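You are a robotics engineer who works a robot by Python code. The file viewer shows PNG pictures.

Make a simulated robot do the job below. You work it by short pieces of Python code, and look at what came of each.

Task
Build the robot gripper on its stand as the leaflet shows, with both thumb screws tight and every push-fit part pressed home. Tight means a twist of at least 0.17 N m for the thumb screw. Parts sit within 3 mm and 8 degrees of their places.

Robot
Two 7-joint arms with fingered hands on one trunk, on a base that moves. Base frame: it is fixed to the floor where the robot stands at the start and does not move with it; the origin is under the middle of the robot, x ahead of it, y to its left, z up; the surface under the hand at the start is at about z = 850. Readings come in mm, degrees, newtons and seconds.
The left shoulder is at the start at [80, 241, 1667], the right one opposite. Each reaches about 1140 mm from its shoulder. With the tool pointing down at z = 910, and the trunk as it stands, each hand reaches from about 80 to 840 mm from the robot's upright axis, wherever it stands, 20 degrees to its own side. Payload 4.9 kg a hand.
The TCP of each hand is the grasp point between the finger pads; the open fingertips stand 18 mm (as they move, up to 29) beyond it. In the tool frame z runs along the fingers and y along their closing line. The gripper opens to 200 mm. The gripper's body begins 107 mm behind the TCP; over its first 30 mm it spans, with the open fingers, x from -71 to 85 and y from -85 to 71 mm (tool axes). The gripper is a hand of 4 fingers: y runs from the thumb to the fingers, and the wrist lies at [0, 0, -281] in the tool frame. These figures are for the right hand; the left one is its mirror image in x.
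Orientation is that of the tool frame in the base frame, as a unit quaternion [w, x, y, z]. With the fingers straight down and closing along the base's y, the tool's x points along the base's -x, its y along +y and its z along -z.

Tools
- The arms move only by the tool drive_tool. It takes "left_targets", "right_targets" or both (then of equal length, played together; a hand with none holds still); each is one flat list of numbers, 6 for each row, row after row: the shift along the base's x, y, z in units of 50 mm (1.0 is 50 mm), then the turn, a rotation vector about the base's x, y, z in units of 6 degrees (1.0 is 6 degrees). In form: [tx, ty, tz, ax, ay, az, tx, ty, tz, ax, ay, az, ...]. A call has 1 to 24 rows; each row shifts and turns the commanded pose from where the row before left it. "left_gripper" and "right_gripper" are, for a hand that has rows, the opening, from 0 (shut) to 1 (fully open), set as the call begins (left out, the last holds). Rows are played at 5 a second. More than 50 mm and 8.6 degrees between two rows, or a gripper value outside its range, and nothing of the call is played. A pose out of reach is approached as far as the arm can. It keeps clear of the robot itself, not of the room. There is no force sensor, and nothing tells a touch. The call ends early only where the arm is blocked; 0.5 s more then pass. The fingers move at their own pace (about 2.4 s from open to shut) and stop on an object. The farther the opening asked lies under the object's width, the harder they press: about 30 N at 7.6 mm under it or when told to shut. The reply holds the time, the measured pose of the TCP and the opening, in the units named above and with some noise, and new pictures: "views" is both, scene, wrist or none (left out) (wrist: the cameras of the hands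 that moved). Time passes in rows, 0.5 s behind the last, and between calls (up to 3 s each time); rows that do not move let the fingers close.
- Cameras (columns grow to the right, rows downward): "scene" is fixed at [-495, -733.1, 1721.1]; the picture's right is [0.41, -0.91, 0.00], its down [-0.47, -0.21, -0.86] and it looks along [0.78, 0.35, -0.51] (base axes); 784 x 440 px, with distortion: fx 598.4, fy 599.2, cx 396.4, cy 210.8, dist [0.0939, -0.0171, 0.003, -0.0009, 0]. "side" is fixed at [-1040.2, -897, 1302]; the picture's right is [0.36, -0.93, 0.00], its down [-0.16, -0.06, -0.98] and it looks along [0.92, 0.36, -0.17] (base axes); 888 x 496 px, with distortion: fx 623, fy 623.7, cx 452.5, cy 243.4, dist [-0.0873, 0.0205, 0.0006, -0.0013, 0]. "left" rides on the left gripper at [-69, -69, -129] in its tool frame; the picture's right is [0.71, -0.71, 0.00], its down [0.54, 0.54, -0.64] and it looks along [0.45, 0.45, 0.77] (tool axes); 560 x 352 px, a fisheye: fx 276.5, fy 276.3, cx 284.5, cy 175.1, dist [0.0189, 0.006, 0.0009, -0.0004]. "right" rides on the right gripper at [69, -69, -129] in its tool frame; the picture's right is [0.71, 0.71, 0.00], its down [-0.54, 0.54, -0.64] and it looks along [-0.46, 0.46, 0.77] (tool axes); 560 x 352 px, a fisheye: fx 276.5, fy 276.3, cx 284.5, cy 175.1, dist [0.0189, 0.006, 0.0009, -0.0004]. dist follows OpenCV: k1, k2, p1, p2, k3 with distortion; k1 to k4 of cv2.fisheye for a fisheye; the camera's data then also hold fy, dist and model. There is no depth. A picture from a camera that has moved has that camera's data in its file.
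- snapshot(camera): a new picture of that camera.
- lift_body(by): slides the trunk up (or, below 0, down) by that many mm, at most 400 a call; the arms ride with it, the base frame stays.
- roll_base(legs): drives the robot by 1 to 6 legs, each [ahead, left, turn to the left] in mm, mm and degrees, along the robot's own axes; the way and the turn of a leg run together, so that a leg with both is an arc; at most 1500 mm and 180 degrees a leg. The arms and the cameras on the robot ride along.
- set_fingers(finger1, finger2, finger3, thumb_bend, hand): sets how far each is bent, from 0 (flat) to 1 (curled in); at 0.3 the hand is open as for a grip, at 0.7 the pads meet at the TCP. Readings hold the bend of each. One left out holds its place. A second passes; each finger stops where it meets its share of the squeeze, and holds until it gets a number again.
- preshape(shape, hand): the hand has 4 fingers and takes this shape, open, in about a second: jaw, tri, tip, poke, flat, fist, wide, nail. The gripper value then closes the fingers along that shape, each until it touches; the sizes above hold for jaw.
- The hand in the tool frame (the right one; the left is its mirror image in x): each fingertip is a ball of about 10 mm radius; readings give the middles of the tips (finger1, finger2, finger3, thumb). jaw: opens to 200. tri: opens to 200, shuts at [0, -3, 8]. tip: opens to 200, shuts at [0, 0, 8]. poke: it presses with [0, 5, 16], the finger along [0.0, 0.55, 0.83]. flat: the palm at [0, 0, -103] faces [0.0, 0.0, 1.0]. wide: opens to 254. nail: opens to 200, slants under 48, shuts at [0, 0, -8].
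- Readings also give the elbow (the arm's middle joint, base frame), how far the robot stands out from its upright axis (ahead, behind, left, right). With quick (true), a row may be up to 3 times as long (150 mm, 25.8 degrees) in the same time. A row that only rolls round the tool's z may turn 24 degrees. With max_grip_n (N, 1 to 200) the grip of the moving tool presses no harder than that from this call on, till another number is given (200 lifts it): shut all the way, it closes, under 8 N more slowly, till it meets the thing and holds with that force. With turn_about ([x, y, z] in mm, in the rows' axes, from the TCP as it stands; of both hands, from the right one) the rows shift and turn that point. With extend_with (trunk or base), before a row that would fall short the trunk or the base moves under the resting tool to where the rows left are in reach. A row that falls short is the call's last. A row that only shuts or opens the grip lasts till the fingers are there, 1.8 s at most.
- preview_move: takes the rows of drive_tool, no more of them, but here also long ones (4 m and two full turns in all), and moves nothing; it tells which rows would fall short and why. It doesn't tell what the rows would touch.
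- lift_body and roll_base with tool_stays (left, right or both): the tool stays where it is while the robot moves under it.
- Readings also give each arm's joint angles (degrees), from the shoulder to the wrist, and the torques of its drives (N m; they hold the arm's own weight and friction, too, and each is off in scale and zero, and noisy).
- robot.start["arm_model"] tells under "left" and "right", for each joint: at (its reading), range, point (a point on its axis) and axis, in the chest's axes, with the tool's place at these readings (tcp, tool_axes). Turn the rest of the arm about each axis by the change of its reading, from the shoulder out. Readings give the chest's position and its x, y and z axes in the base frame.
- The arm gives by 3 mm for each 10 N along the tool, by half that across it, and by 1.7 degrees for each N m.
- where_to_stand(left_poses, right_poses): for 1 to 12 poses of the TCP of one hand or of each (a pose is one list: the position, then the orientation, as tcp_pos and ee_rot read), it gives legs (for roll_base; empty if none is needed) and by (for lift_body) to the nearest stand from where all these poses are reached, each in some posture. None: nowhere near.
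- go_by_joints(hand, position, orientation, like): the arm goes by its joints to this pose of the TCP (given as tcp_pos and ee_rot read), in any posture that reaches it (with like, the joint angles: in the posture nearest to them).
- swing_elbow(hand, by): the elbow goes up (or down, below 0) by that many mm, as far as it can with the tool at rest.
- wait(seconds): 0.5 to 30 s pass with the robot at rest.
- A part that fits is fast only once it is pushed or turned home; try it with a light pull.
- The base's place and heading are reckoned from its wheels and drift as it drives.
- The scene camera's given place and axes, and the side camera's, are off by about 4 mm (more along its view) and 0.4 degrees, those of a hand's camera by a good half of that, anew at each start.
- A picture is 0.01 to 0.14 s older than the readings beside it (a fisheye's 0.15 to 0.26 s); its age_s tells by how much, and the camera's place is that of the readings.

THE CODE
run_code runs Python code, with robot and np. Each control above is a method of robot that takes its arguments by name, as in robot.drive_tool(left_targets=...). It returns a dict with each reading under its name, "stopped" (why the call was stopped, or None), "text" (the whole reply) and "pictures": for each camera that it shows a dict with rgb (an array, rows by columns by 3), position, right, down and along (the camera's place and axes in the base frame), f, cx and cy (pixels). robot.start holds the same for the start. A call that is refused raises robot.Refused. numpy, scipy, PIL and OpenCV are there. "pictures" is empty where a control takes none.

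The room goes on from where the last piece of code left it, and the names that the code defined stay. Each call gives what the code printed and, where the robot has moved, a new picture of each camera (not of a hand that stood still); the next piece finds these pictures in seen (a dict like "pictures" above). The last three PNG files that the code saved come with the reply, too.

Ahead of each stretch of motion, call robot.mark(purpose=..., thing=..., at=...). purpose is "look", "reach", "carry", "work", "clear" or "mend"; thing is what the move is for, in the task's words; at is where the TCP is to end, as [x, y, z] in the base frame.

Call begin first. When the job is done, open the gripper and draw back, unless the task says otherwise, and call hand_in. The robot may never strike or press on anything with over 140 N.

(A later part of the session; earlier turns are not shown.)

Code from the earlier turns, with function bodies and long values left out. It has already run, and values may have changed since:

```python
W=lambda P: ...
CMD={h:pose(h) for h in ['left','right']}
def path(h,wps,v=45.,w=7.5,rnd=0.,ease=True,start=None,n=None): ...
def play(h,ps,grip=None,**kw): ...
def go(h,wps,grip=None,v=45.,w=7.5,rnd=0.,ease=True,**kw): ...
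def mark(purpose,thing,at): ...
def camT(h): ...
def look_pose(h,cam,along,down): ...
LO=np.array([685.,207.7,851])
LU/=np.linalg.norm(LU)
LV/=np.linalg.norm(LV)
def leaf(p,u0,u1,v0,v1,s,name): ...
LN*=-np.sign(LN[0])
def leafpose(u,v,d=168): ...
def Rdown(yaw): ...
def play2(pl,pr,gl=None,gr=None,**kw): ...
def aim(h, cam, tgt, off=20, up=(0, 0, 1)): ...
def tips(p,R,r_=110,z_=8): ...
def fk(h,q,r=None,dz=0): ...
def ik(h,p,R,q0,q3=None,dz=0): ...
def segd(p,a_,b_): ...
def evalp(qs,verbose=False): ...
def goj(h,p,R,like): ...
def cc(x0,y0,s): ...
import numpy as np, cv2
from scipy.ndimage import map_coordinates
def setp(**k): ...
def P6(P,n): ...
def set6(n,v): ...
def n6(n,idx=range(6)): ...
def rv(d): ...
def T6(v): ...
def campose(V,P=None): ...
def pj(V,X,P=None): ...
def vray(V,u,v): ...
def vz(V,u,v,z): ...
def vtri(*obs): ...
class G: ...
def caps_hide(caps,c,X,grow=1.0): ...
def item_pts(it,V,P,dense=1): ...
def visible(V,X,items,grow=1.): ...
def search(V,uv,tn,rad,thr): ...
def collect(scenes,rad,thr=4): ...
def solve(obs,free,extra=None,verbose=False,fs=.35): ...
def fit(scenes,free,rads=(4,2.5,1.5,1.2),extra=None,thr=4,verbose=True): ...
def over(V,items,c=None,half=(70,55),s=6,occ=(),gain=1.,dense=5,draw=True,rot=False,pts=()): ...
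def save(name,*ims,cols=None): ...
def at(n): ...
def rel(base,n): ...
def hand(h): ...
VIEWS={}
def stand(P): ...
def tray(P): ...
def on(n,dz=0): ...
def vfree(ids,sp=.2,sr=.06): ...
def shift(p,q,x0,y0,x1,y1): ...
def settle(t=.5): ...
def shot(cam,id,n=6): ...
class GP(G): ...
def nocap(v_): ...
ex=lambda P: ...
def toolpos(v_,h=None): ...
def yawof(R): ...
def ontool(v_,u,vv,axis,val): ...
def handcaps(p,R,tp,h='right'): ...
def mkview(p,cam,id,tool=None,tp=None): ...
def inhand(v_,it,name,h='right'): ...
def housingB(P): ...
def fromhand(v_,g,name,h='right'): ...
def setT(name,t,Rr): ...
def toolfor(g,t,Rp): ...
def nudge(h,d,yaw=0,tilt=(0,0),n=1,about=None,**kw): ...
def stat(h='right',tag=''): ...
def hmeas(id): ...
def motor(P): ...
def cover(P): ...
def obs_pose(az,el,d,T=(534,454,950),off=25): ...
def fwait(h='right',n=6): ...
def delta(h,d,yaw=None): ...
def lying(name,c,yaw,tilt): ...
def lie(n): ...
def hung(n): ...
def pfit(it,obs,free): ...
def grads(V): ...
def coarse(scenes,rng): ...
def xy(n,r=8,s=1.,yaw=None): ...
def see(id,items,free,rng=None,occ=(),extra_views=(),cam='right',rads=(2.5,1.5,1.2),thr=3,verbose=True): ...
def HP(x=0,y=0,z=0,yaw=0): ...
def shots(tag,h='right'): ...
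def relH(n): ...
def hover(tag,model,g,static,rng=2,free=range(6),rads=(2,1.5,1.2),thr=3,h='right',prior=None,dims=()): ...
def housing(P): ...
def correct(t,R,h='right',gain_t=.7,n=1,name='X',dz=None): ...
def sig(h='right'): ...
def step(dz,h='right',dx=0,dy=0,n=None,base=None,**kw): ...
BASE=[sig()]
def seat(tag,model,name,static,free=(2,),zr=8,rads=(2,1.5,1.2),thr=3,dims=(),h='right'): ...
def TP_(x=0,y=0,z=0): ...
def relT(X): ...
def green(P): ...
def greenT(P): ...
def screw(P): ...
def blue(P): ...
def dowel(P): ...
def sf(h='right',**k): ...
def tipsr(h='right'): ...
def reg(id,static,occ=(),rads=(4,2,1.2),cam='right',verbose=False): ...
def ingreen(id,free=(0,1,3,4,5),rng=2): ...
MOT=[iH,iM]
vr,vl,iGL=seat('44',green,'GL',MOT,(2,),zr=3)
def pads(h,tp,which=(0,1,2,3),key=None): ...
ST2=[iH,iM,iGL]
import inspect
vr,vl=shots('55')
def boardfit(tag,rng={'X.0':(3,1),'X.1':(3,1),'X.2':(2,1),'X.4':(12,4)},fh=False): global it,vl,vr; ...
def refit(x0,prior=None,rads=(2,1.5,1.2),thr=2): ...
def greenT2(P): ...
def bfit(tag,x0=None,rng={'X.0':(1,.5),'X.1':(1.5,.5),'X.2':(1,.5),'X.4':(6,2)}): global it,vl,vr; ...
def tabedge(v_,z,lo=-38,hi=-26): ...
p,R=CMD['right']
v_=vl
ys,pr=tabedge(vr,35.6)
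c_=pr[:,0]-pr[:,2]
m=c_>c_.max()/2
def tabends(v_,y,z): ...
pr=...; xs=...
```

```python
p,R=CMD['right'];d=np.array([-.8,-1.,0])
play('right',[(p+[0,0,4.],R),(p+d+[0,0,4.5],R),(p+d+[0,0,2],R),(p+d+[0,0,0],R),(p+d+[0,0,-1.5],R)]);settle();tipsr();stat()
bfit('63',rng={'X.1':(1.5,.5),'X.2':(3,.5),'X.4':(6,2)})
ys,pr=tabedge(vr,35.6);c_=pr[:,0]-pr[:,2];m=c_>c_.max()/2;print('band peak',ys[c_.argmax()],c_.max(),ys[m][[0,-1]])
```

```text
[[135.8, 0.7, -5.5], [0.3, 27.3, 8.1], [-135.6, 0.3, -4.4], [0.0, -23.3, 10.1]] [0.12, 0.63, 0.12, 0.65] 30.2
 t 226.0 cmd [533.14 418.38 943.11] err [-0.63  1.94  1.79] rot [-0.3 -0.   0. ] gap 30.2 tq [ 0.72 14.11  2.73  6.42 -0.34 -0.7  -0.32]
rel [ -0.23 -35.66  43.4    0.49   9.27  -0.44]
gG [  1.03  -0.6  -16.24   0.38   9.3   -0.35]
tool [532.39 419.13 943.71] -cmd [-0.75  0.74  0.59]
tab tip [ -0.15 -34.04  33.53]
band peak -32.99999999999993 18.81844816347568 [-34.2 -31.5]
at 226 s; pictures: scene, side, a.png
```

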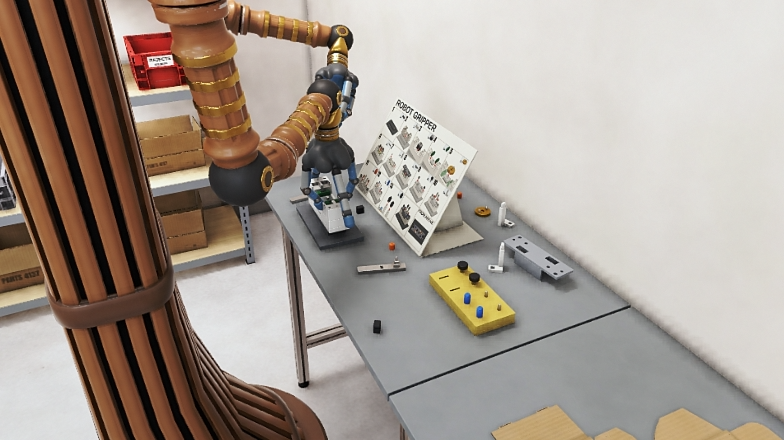

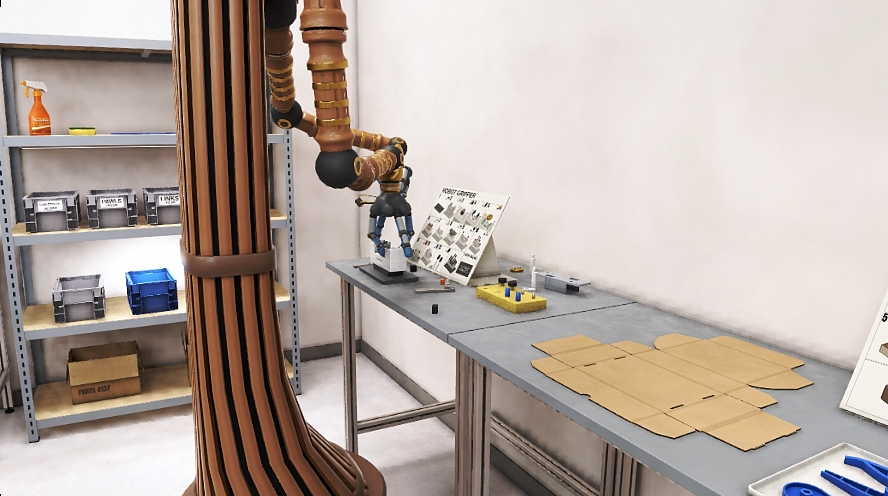

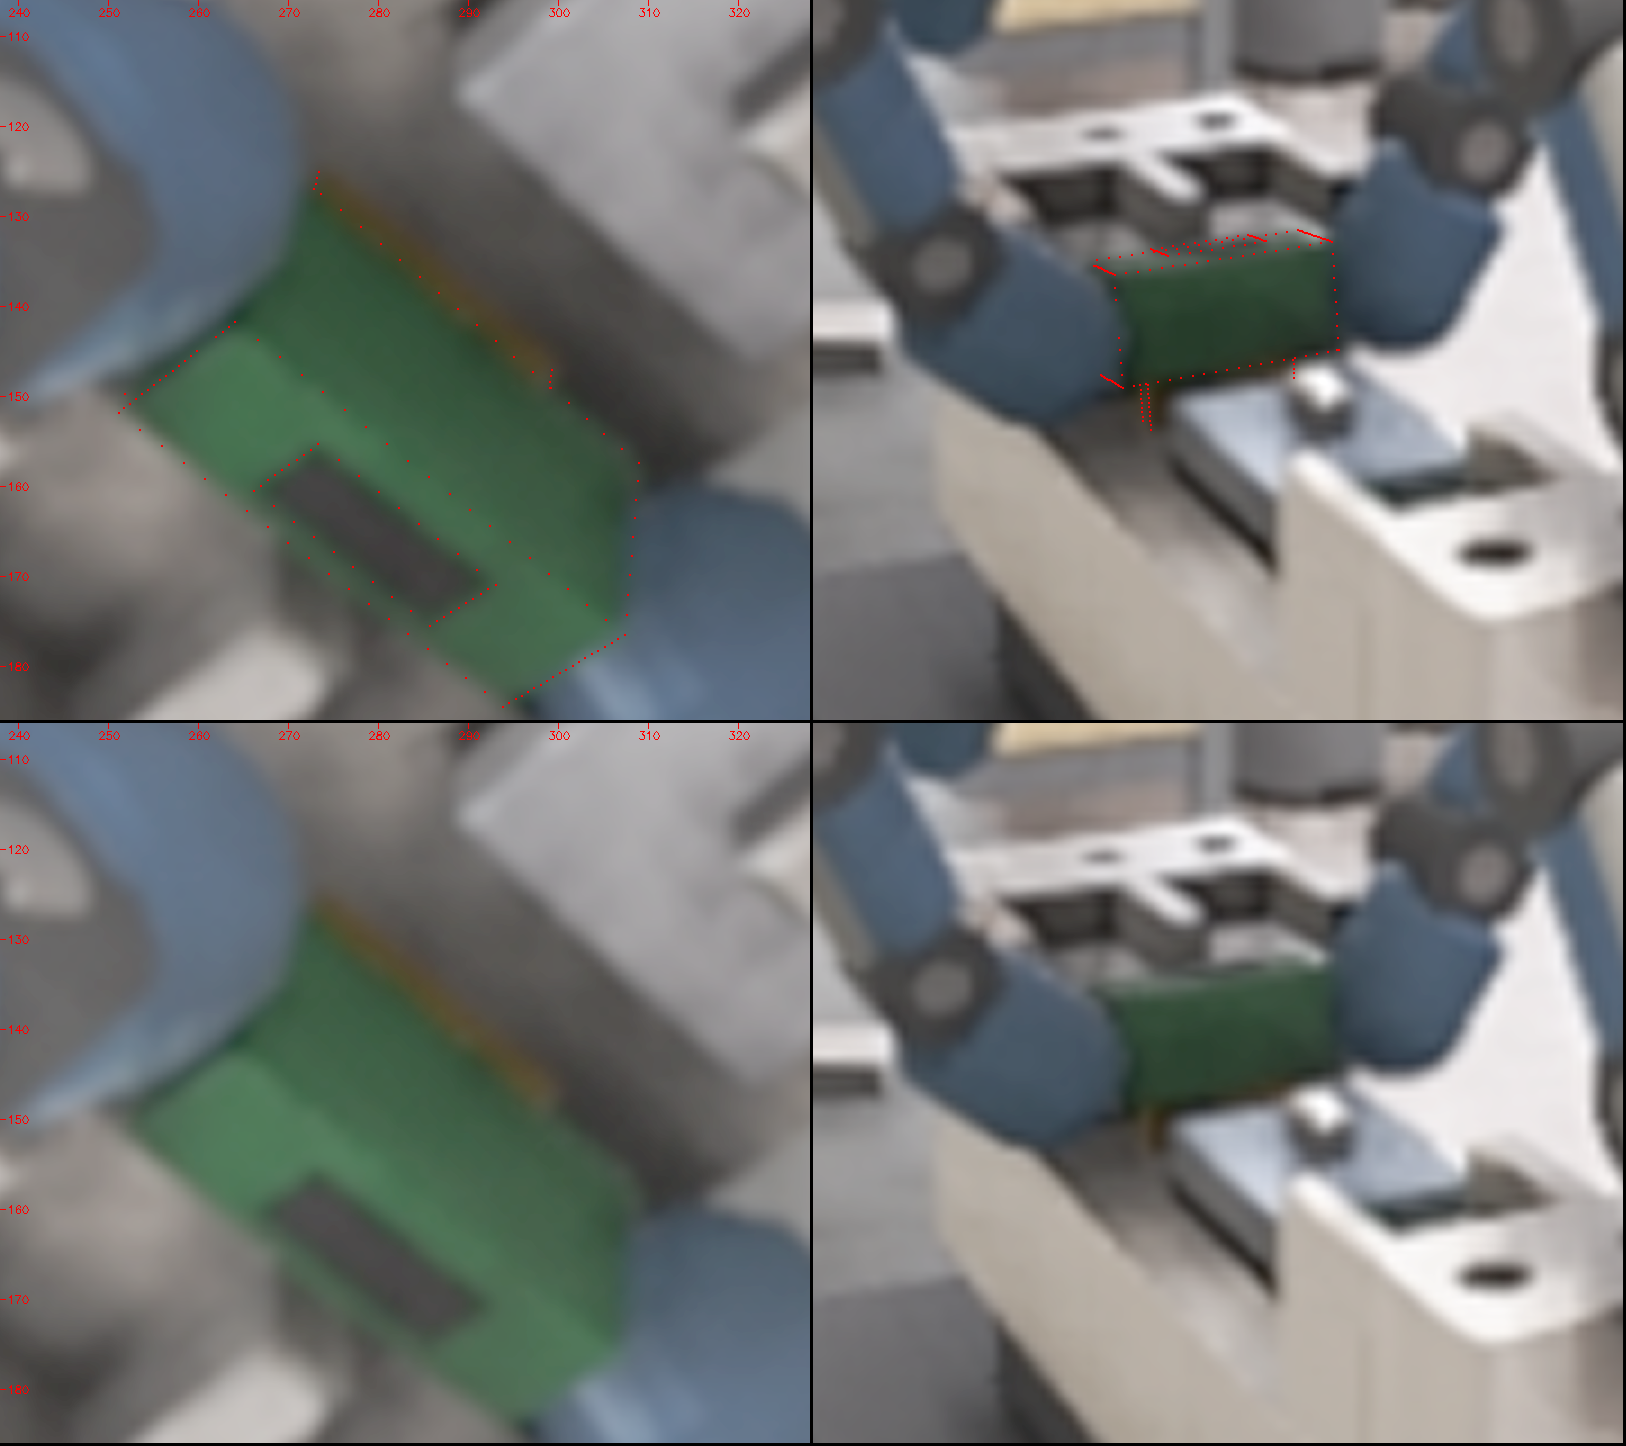

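```python
p,R=CMD['right']
play('right',[(p+[0,1.8,-.5],R),(p+[0,3.,-2],R),(p+[0,3.3,-4.5],R)]);settle();tipsr();stat()
set6('gG',[1.,-1.9,-16.3,.3,2,0])
bfit('64',rng={'X.1':(1.5,.5),'X.2':(3,.5),'X.4':(6,2)})
```

```text
[[135.8, 0.7, -5.5], [0.1, 26.6, 7.2], [-135.6, 0.3, -4.4], [0.4, -22.8, 7.9]] [0.12, 0.64, 0.12, 0.65] 30.1
 t 227.3 cmd [533.14 421.68 938.61] err [-0.36  0.18  0.79] rot [-0.  -0.1  0.1] gap 30.1 tq [ 0.46 15.07  2.27  6.13 -0.19 -0.87 -0.25]
rel [ -0.67 -34.69  41.91   0.49  -4.62  -1.12]
gG [  0.48  -2.89 -12.02   0.34  -4.63  -1.07]
tool [532.55 422.37 938.  ] -cmd [-0.59  0.68 -0.61]
tab tip [ -0.47 -35.5   31.95]
at 227 s; pictures: scene, right, side, a.png
```

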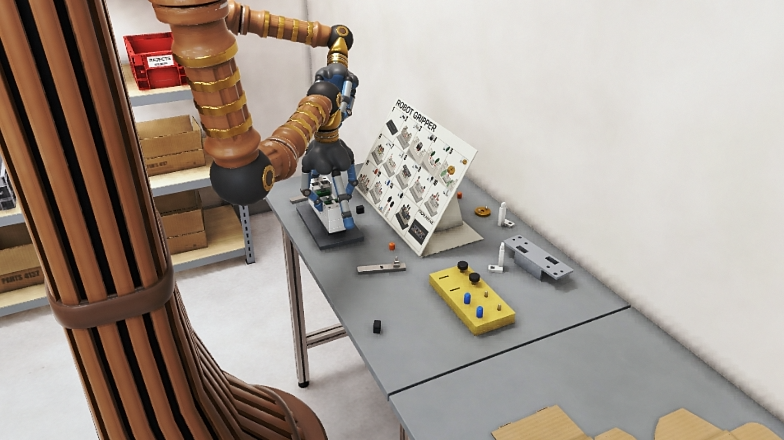

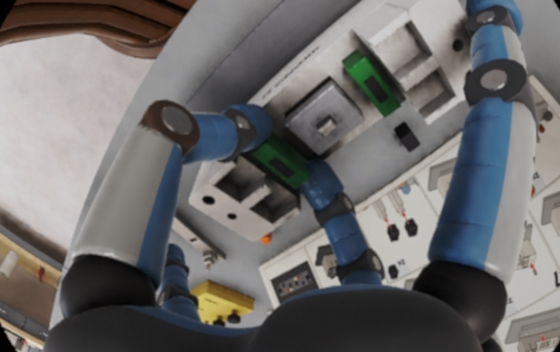

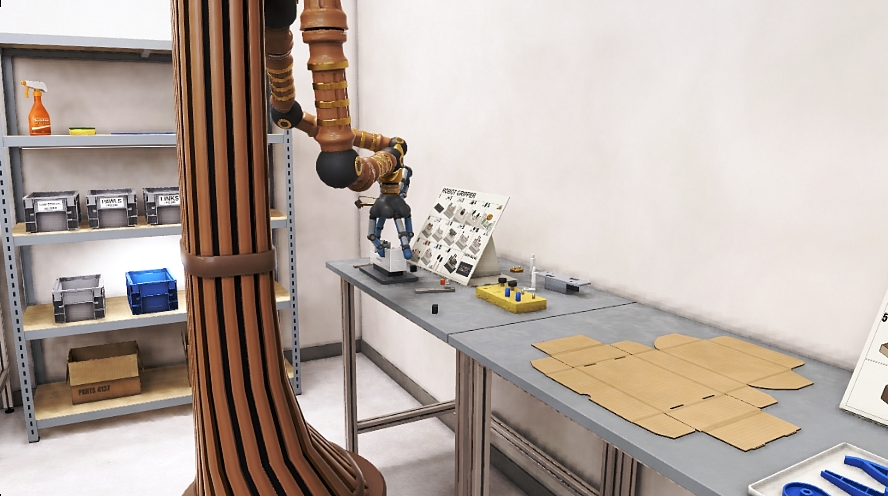

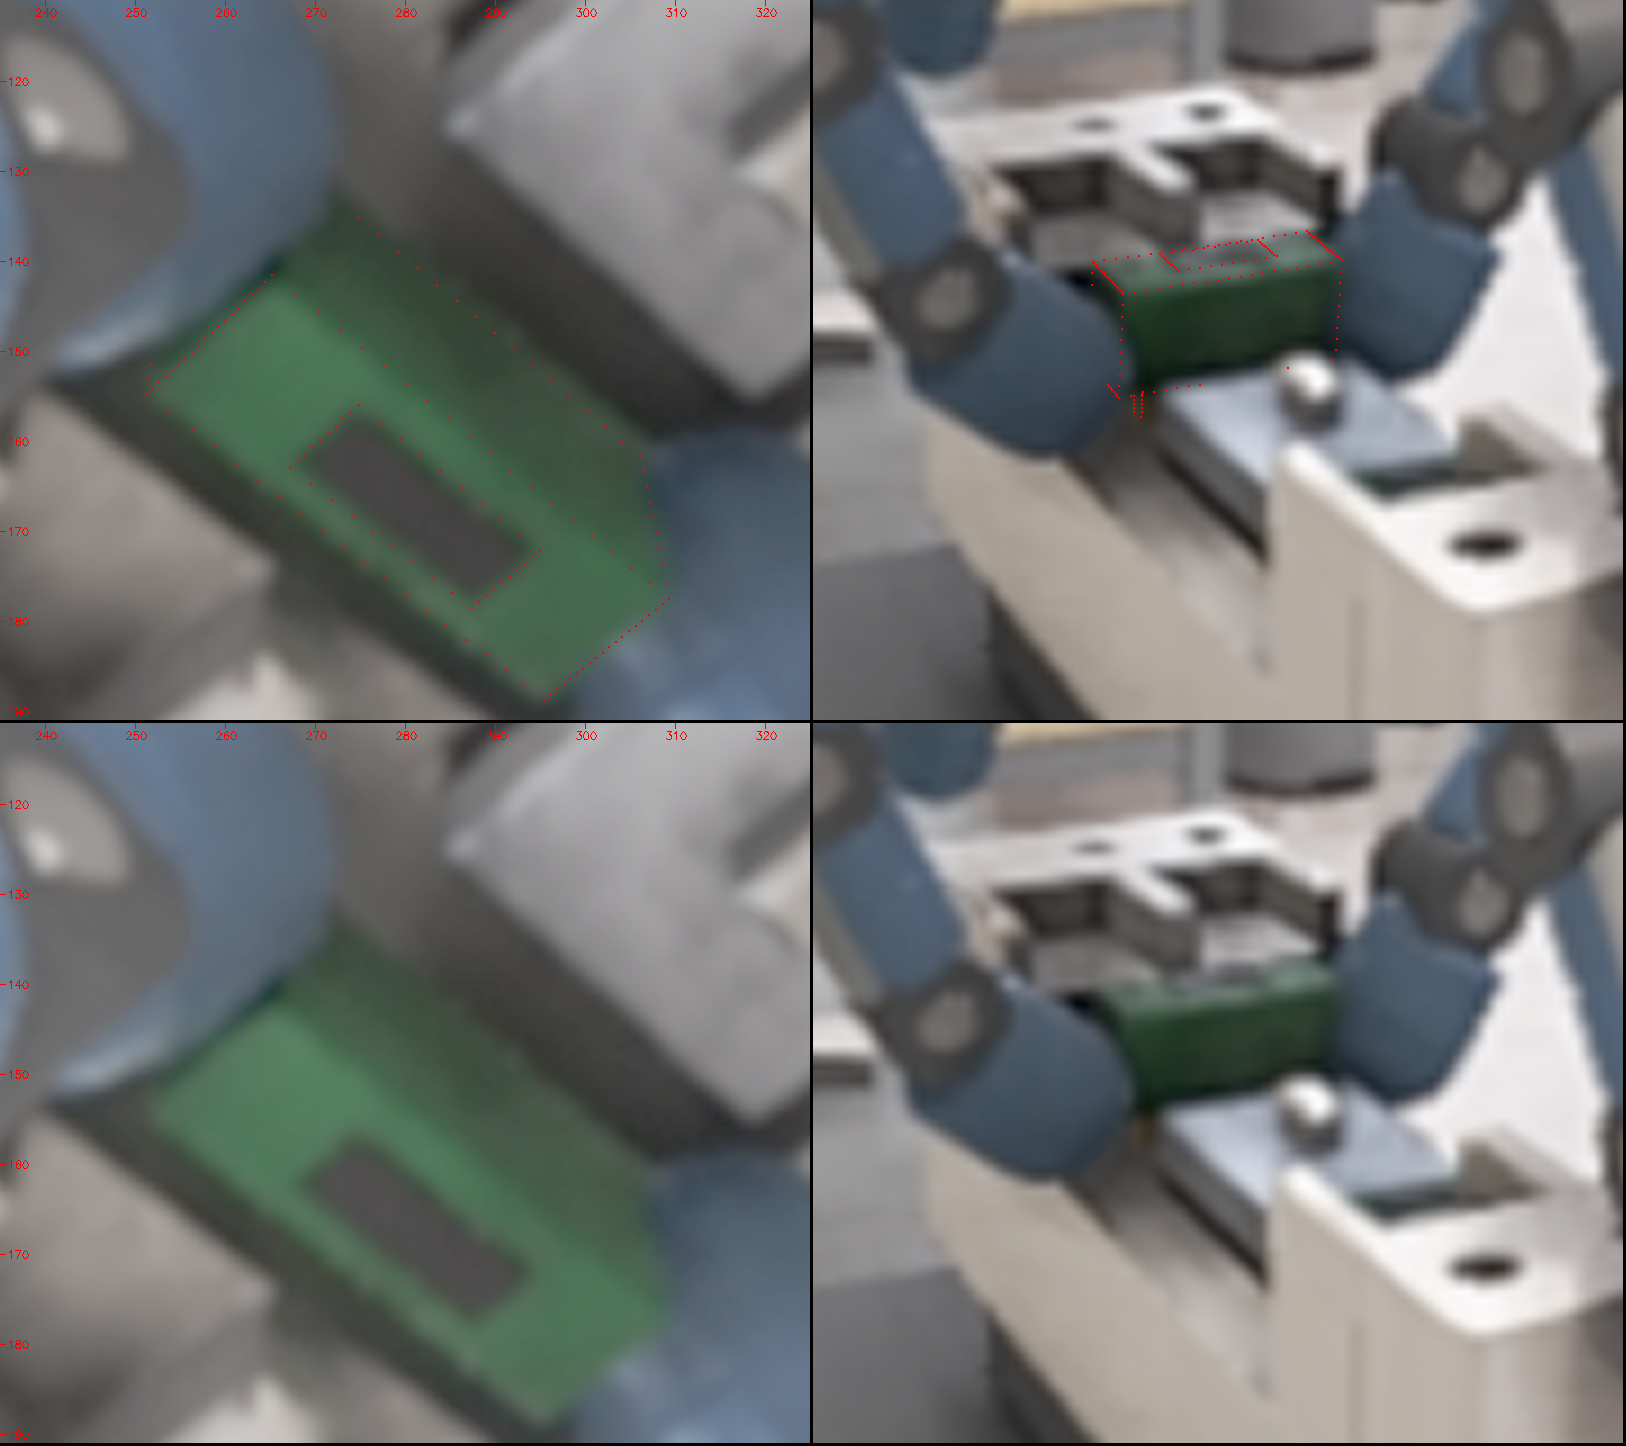

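```python
p,R=CMD['right'];t=HP(0,-34,0)[0]
mark('work','green board',[t[0],t[1],953])
play('right',[(p,R)],grip=46/200,max_grip_n=200)
top=np.array([t[0]+.6,t[1]-.5,967.])
play('right',path('right',[(np.r_[p[:2],960],R),(top,R)],v=14,ease=False))
play('right',[(top,R)]*2,grip=5/200);fwait();tipsr()
vr,vl=shots('65');set6('GR',[-.3,-34,41.9,0,0,0]);iGR=(green,rel(at('H'),'GR'))
fit([(vr,ST2,[iGR]),(vl,ST2,[iGR])],vfree([vr['id'],vl['id']],1.5,.15),rads=(3.5,1.5,1.2),verbose=False)
fit([(vr,[iGR],ST2),(vl,[iGR],ST2)],n6('GR',(0,1,2,4)),rads=(2,1.2,1.2),thr=2)
p,Rt=toolpos(vr);print('tool',p,'target',t,'-cmd',p-CMD['right'][0])
save('a.png',over(vr,[iGR],occ=ST2,half=(45,40),s=9,gain=1.8),over(vl,[iGR],occ=ST2,half=(45,40),s=9,rot=True,gain=1.4))
```

```text
[[146.1, -0.4, -12.8], [0.3, 12.3, 7.8], [-145.8, 0.4, -13.0], [0.9, -11.8, 7.6]] [0.0, 0.69, 0.0, 0.69] 5.0
GR.0=-0.70(0.19) GR.1=-33.92(0.27) GR.2=41.67(0.25) GR.4=-1.67(1.19)
R65:16/0.11 L65:34/0.33
tool [533.18 419.38 965.76] target [533.69 420.16 884.07] -cmd [-1.11 -0.28 -1.24]
at 232 s; pictures: scene, right, side, a.png
```

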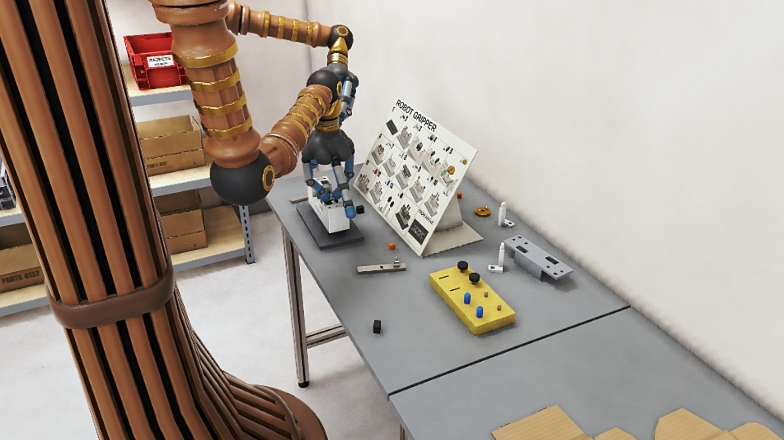

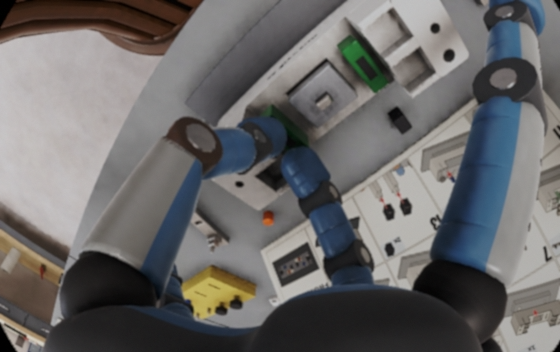

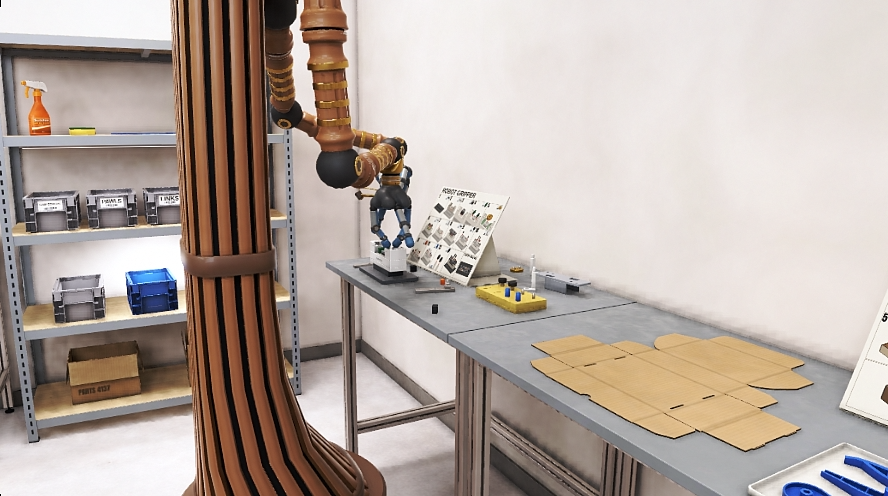

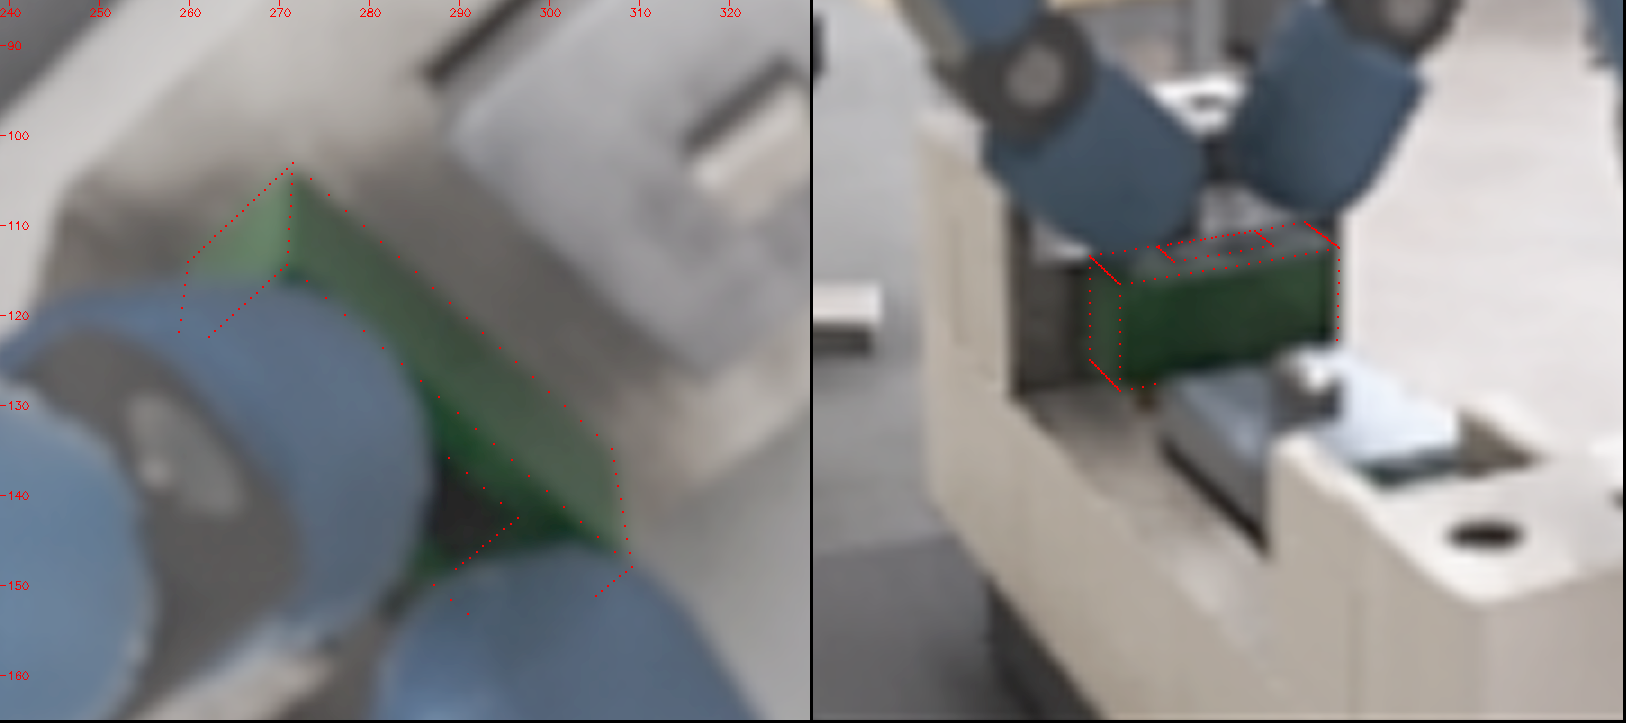

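```python
step(-4,dy=1.0,dx=-.5,n=1);BASE[0]=sig()
for dz in[-6,-6,-6,-5,-4]:
    y_,F=step(dz,n=2)
    if F>28: break
settle();vr,vl=shots('66')
fit([(vr,ST2,[iGR]),(vl,ST2,[iGR])],vfree([vr['id'],vl['id']],1.5,.15),rads=(3.5,1.5,1.2),verbose=False)
coarse([(vr,[iGR],ST2),(vl,[iGR],ST2)],{'GR.2':(8,.5)})
fit([(vr,[iGR,iGL],MOT),(vl,[iGR,iGL],MOT)],n6('GR',(0,1,2,4))+['GL.2'],rads=(2,1.2,1.2),thr=2)
save('a.png',over(vr,[iGR,iGL],occ=MOT,c=HP(0,0,45)[0],half=(70,60),s=6,gain=1.8),over(vl,[iGR,iGL],occ=MOT,half=(45,40),s=9,rot=True,gain=1.4))
```

```text
cmdz 963.0 z 964.2 yield 0.4 F -1.5 gap 5.0 xyerr [-1.41 -0.96] tips [ 0.3 12.3  7.8] [  0.9 -11.8   7.6]
cmdz 957.0 z 961.4 yield 3.2 F 5.8 gap 5.9 xyerr [0.45 0.86] tips [-0.7 10.7  6.7] [  0.9 -11.8   7.6]
cmdz 951.0 z 956.2 yield 4.0 F 10.2 gap 4.1 xyerr [-0.06 -0.09] tips [-0.2 10.8  8.3] [  0.4 -10.5   8.1]
cmdz 945.0 z 955.8 yield 9.6 F 18.7 gap 5.0 xyerr [0.18 0.25] tips [-0.6 10.9  7.4] [ -0.1 -10.8   6.8]
cmdz 940.0 z 956.3 yield 15.1 F 27.2 gap 4.7 xyerr [0.5  1.43] tips [-1.3 11.6  8.7] [  0.2 -11.9   8.2]
cmdz 936.0 z 954.8 yield 17.6 F 25.2 gap 9.0 xyerr [-2.18  1.66] tips [-0.3  7.6  4.3] [ 0.3 -7.6  5.3]
GR.0=-0.22(0.23) GR.1=-35.24(0.56) GR.2=34.59(0.46) GR.4=-4.88(2.93) GL.2=35.70(0.15)
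R66:6/0.29 R66:33/0.18 L66:22/0.16 L66:6/0.33
at 238 s; pictures: scene, right, side, a.png
```

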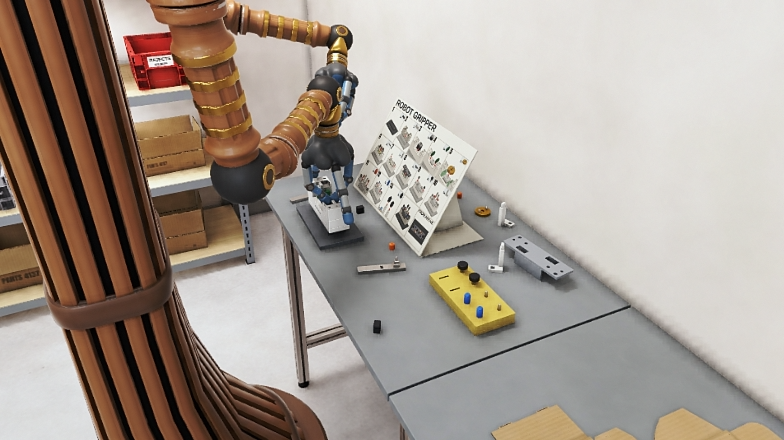

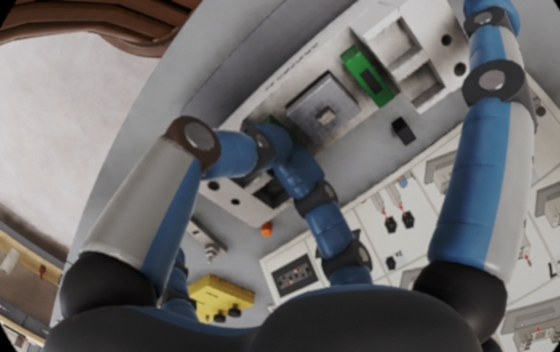

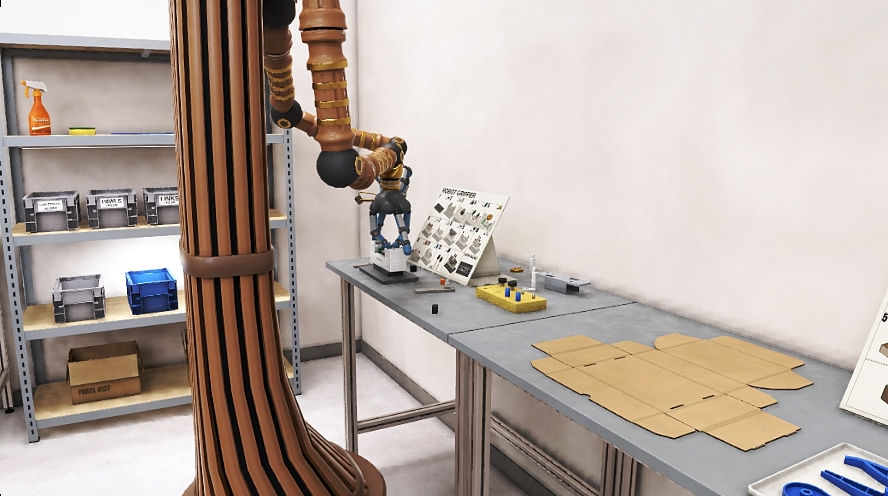

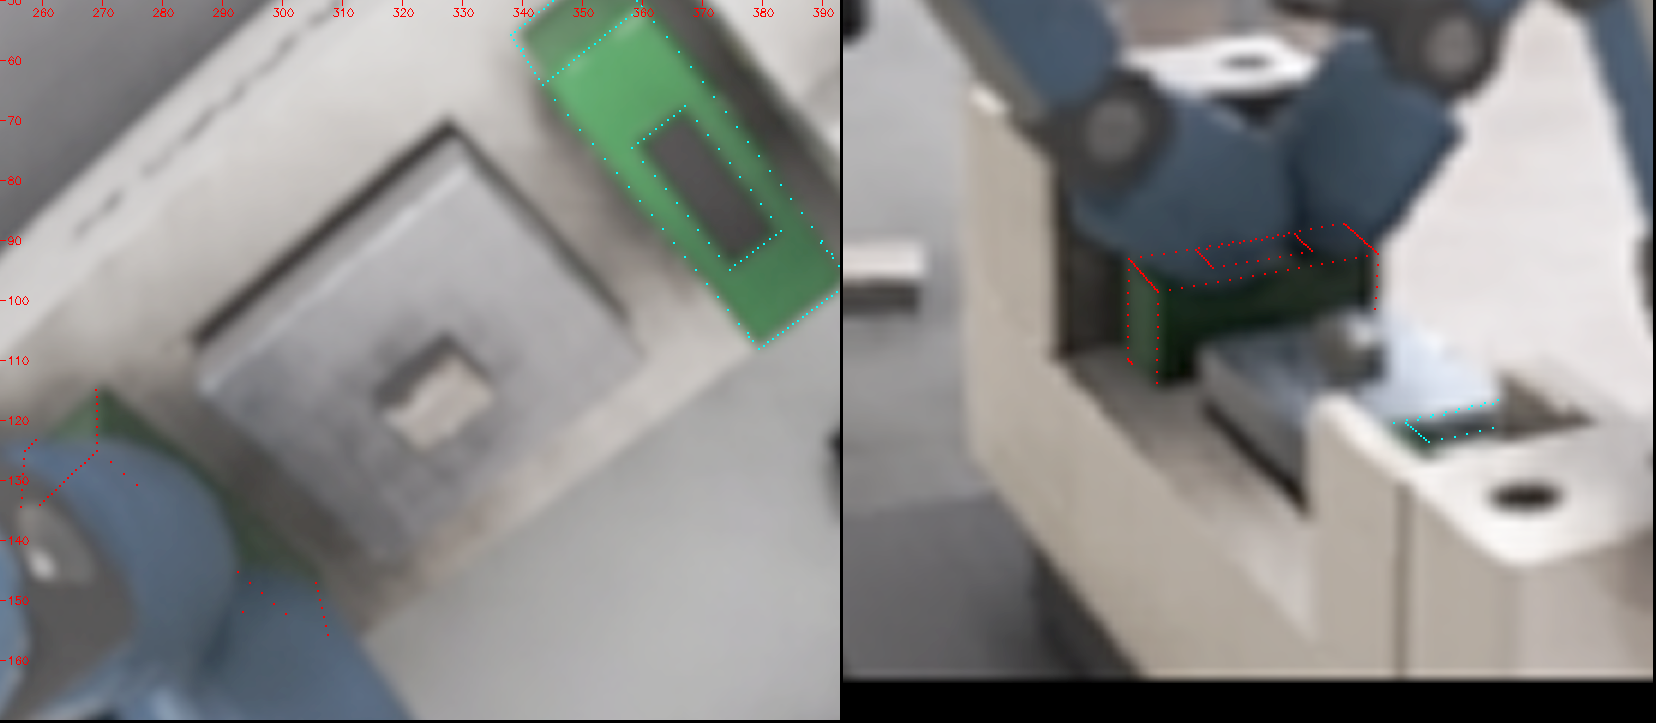

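```python
import pickle
LF=pickle.load(open('leaf.pkl','rb'));print(type(LF),[ (k,type(v)) for k,v in LF.items()] if isinstance(LF,dict) else len(LF))
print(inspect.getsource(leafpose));print(LO,LU,LV,LN)
```

```text
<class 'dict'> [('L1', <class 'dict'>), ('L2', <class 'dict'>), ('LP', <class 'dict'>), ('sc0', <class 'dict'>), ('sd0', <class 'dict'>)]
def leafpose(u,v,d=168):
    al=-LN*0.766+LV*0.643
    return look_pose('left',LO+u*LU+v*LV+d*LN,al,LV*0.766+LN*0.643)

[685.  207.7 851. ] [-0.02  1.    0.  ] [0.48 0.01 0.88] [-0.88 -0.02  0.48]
at 238 s; pictures: none, as the robot has not moved
```

```python
print({k:(list(v)[:12]) for k,v in LF.items()})
for k,p_ in LF['LP'].items():
    c_=W(p_['position'])-LO;print(k,c_@LU,c_@LV,c_@LN)
```

```text
{'L1': ['position', 'right', 'down', 'along', 'f', 'cx', 'cy', 'fy', 'dist', 'model', 'age_s', 'rgb'], 'L2': ['position', 'right', 'down', 'along', 'f', 'cx', 'cy', 'fy', 'dist', 'model', 'age_s', 'rgb'], 'LP': [0, 1, 2], 'sc0': ['position', 'right', 'down', 'along', 'f', 'cx', 'cy', 'fy', 'dist', 'model', 'age_s', 'rgb'], 'sd0': ['position', 'right', 'down', 'along', 'f', 'cx', 'cy', 'fy', 'dist', 'model', 'age_s', 'rgb']}
0 52.37730626235239 22.509199937174657 167.62513717627323
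1 68.3852483505164 148.57014834020327 169.81444707459778
2 360.5170720120752 65.96788414278295 170.30795860589186
at 238 s; pictures: none, as the robot has not moved
```

```python
leaf(LF['LP'][1],0,250,60,310,5,'a.png');leaf(LF['LP'][2],200,440,0,290,5,'b.png');leaf(LF['LP'][0],0,250,0,170,6,'c.png');0
```

```text
at 238 s; pictures: a.png, b.png, c.png
```

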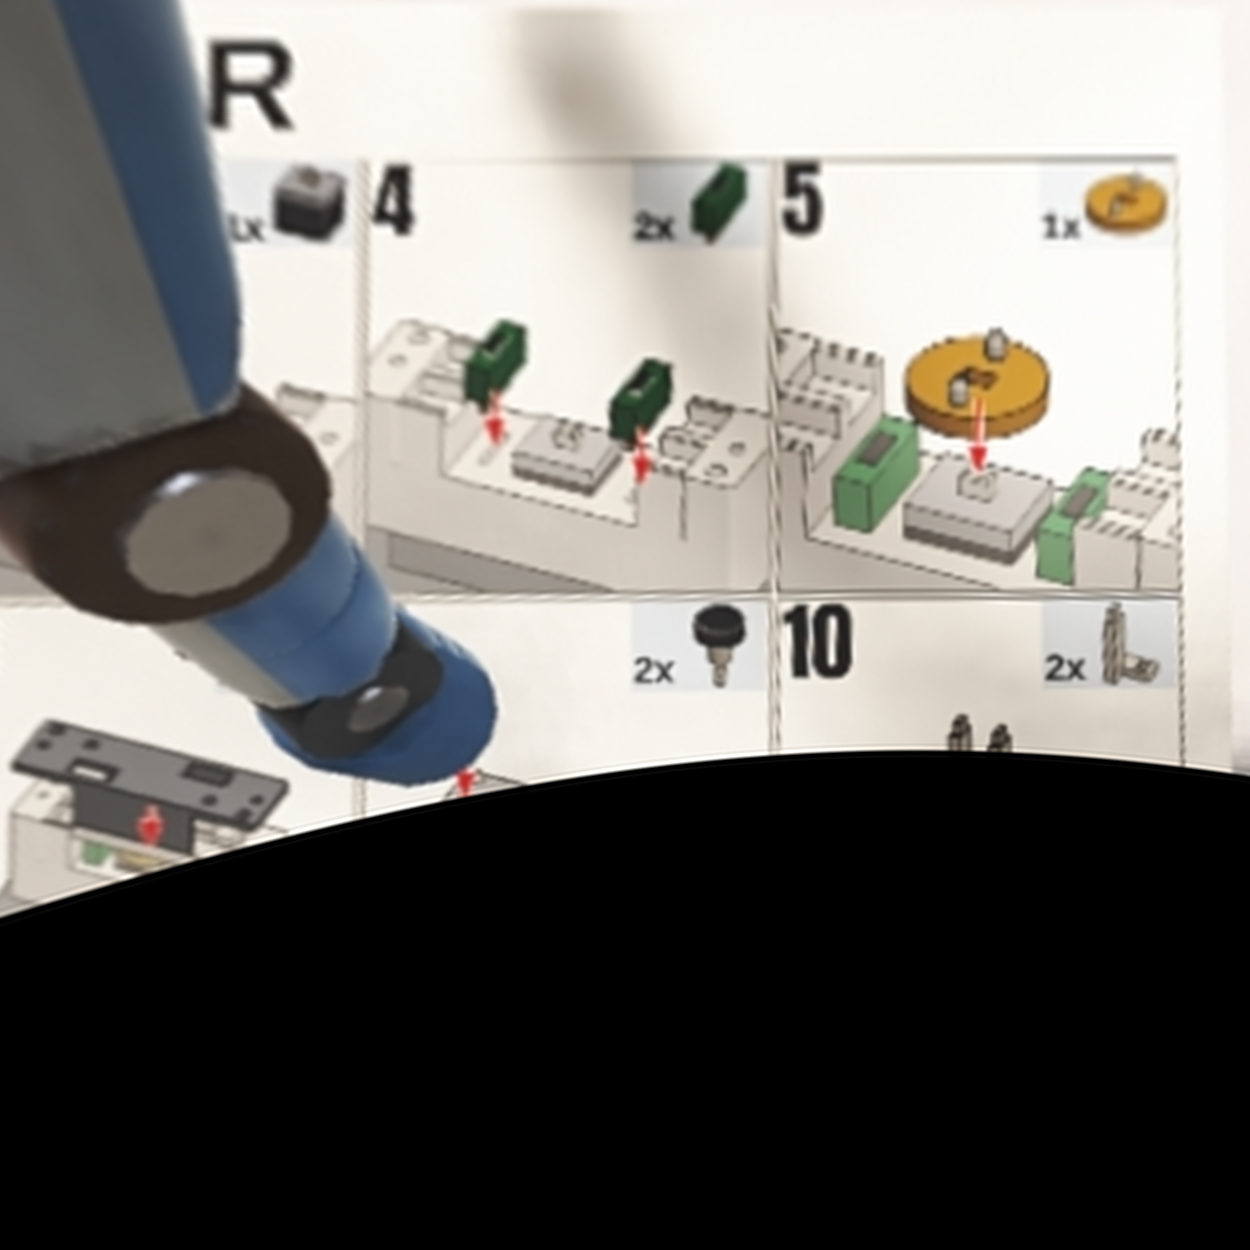

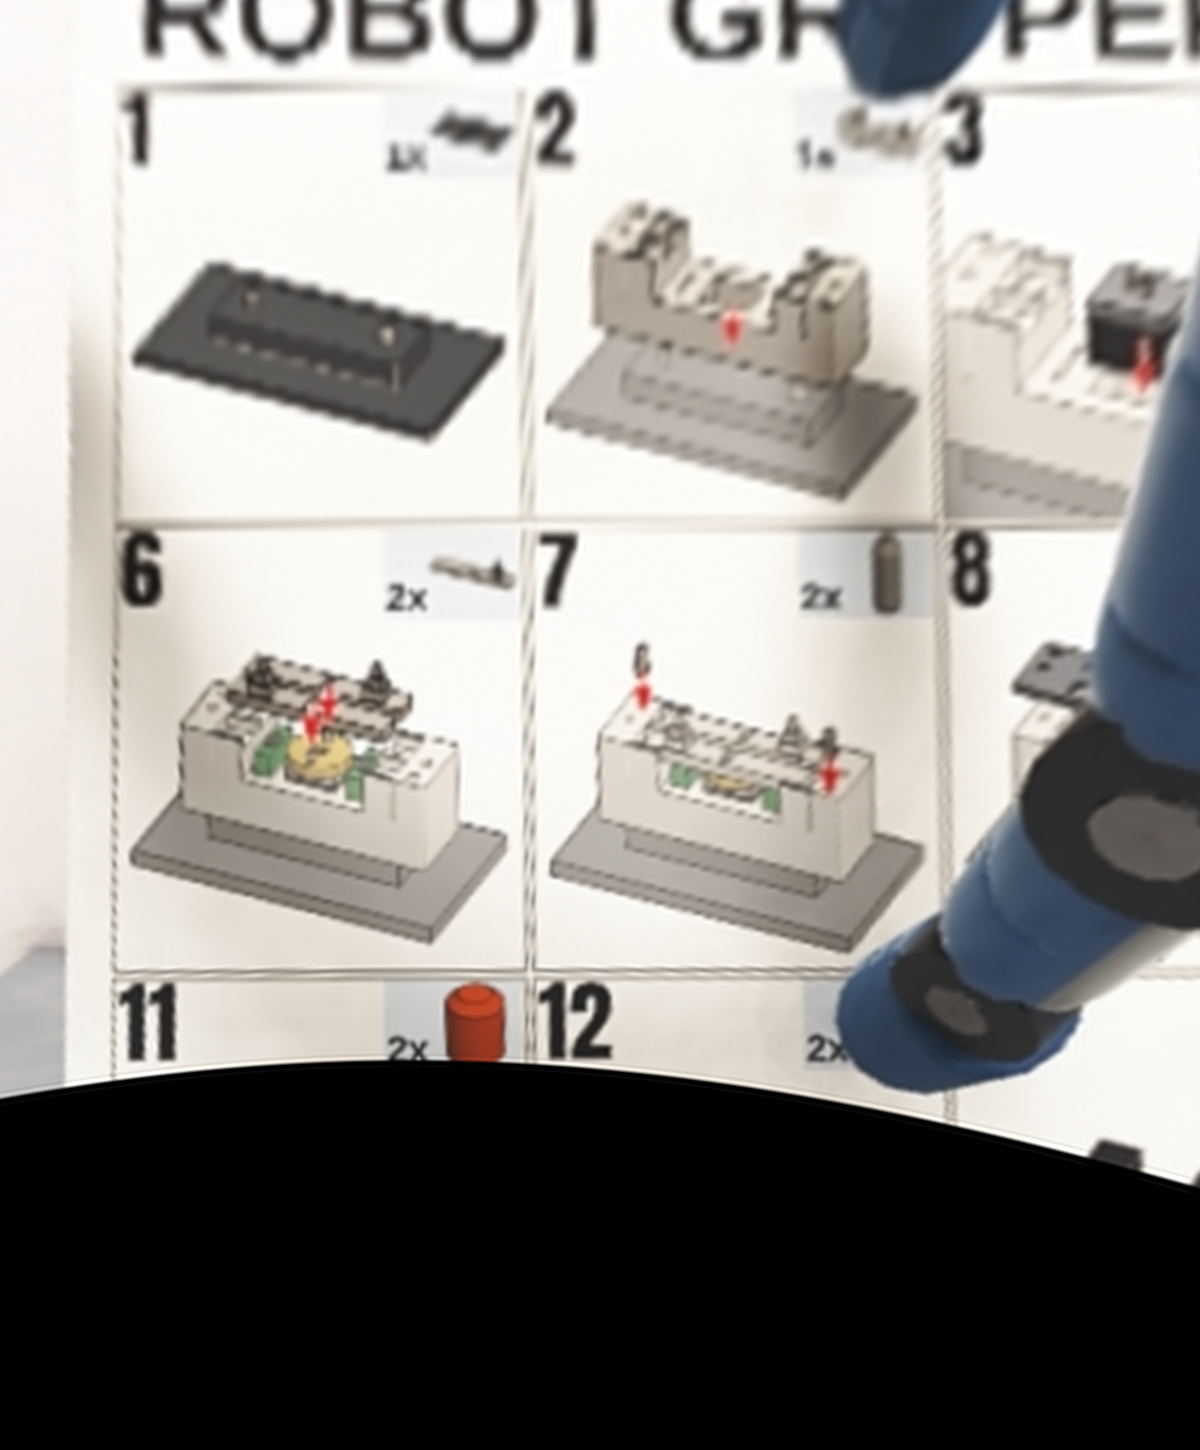

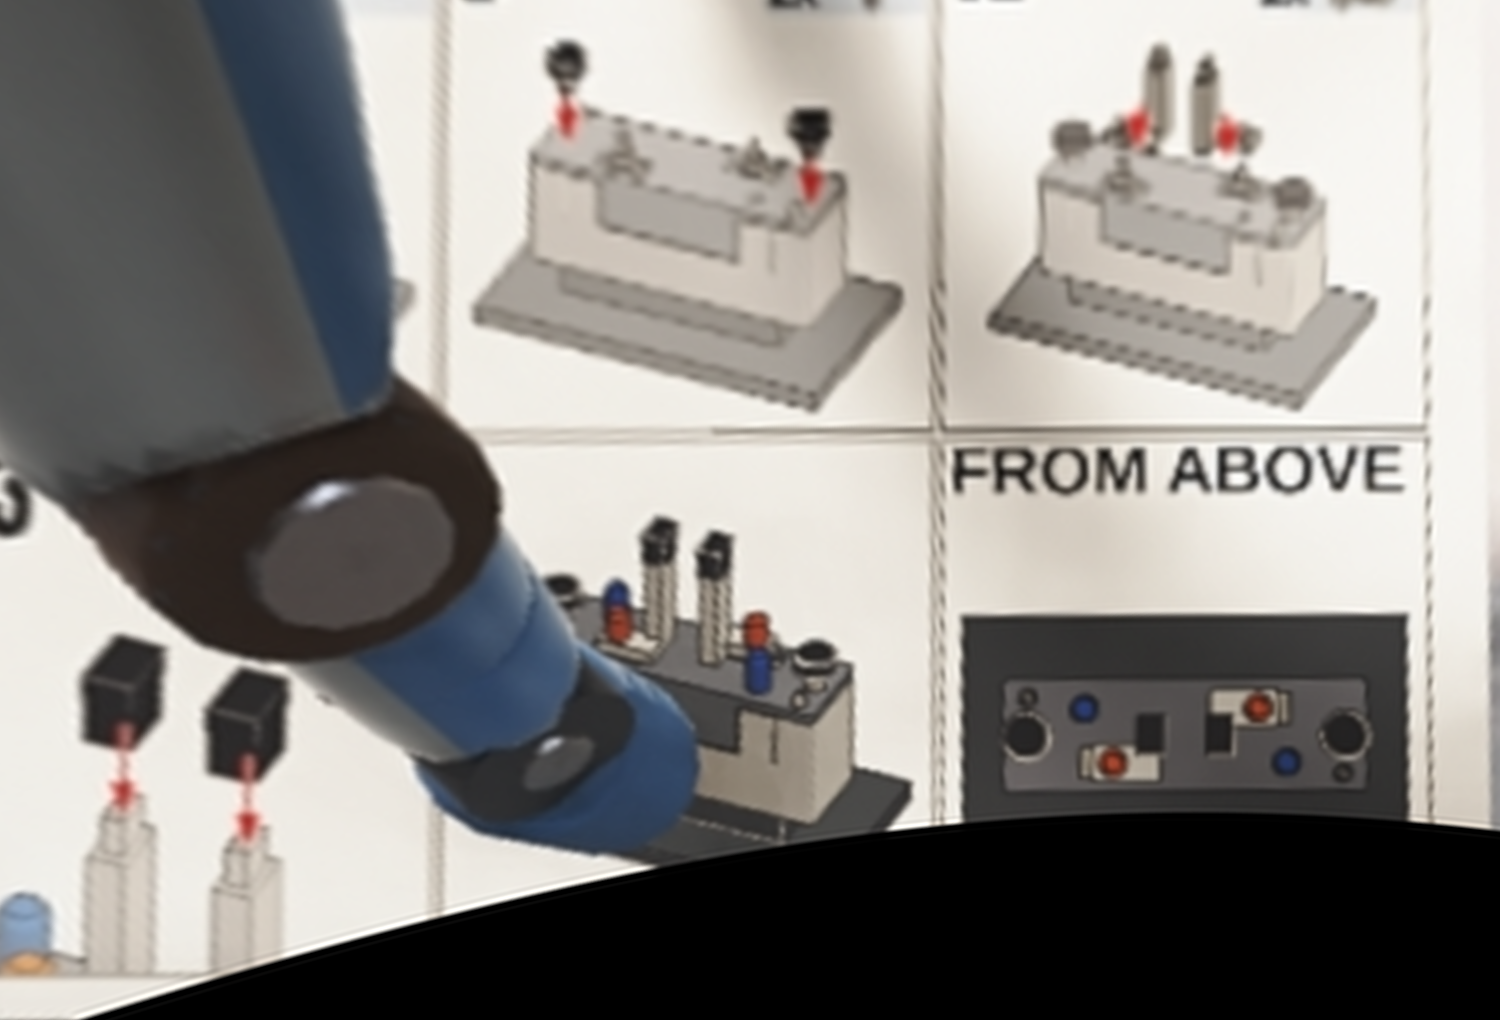

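```python
def pullboard(y,tag,name):
    R=Rdown(-.6);t=HP(-1,y,0)[0]
    mark('work','green board',[t[0],t[1],940])
    go('right',[([t[0]+.6,t[1],939.5],R)],v=12,ease=False)
    play('right',[CMD['right']]*2,grip=0,max_grip_n=2.5);fwait();tipsr()
    BASE[0]=sig();step(3,n=1);step(4,n=2);settle()
    vr,vl=shots(tag);i_=(green,rel(at('H'),name))
    fit([(vr,MOT,[iGR,iGL]),(vl,MOT,[iGR,iGL])],vfree([vr['id'],vl['id']],1.5,.15),rads=(3.5,1.5,1.2),verbose=False)
    coarse([(vr,[i_],MOT),(vl,[i_],MOT)],{name+'.2':(7,.5)})
    fit([(vr,[iGR,iGL],MOT),(vl,[iGR,iGL],MOT)],['GR.2','GL.2'],rads=(2,1.2,1.2),thr=2)
    save('a.png',over(vr,[iGR,iGL],occ=MOT,c=HP(0,0,45)[0],half=(70,60),s=6,gain=1.8),over(vl,[iGR,iGL],occ=MOT,c=HP(0,0,45)[0],half=(45,40),s=9,rot=True,gain=1.4))
set6('GR',[-.2,-33.95,35.4,0,0,0])
p,R=CMD['right']
play('right',[(np.r_[p[:2],948],R),(np.r_[p[:2],960],R)])
play('right',[(np.r_[p[:2],961],R)]*2,grip=46/200);fwait();tipsr()
pullboard(-31.8,'67','GR')
```

```text
[[144.5, -0.2, -11.0], [0.7, 31.5, 7.3], [-145.5, 0.0, -13.6], [-0.3, -33.5, 8.6]] [0.0, 0.61, 0.0, 0.61] 46.6
[[135.6, 0.1, -4.1], [-0.4, 27.7, 7.4], [-134.0, 0.0, -4.1], [-0.2, -25.3, 7.7]] [0.12, 0.63, 0.13, 0.64] 33.0
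cmdz 942.5 z 941.3 yield -1.4 F -0.0 gap 33.0 xyerr [-1.19  0.9 ] tips [-0.4 27.7  7.4] [ -0.2 -25.3   7.7]
cmdz 946.5 z 944.5 yield -2.2 F -2.3 gap 32.4 xyerr [-2.31  1.14] tips [-0.2 27.4  8.3] [ -0.2 -25.3   7.7]
GR.2=35.86(0.18) GL.2=35.82(0.14)
R67:24/0.20 R67:33/0.20 L67:25/0.16 L67:6/0.33
at 245 s; pictures: scene, right, side, a.png
```

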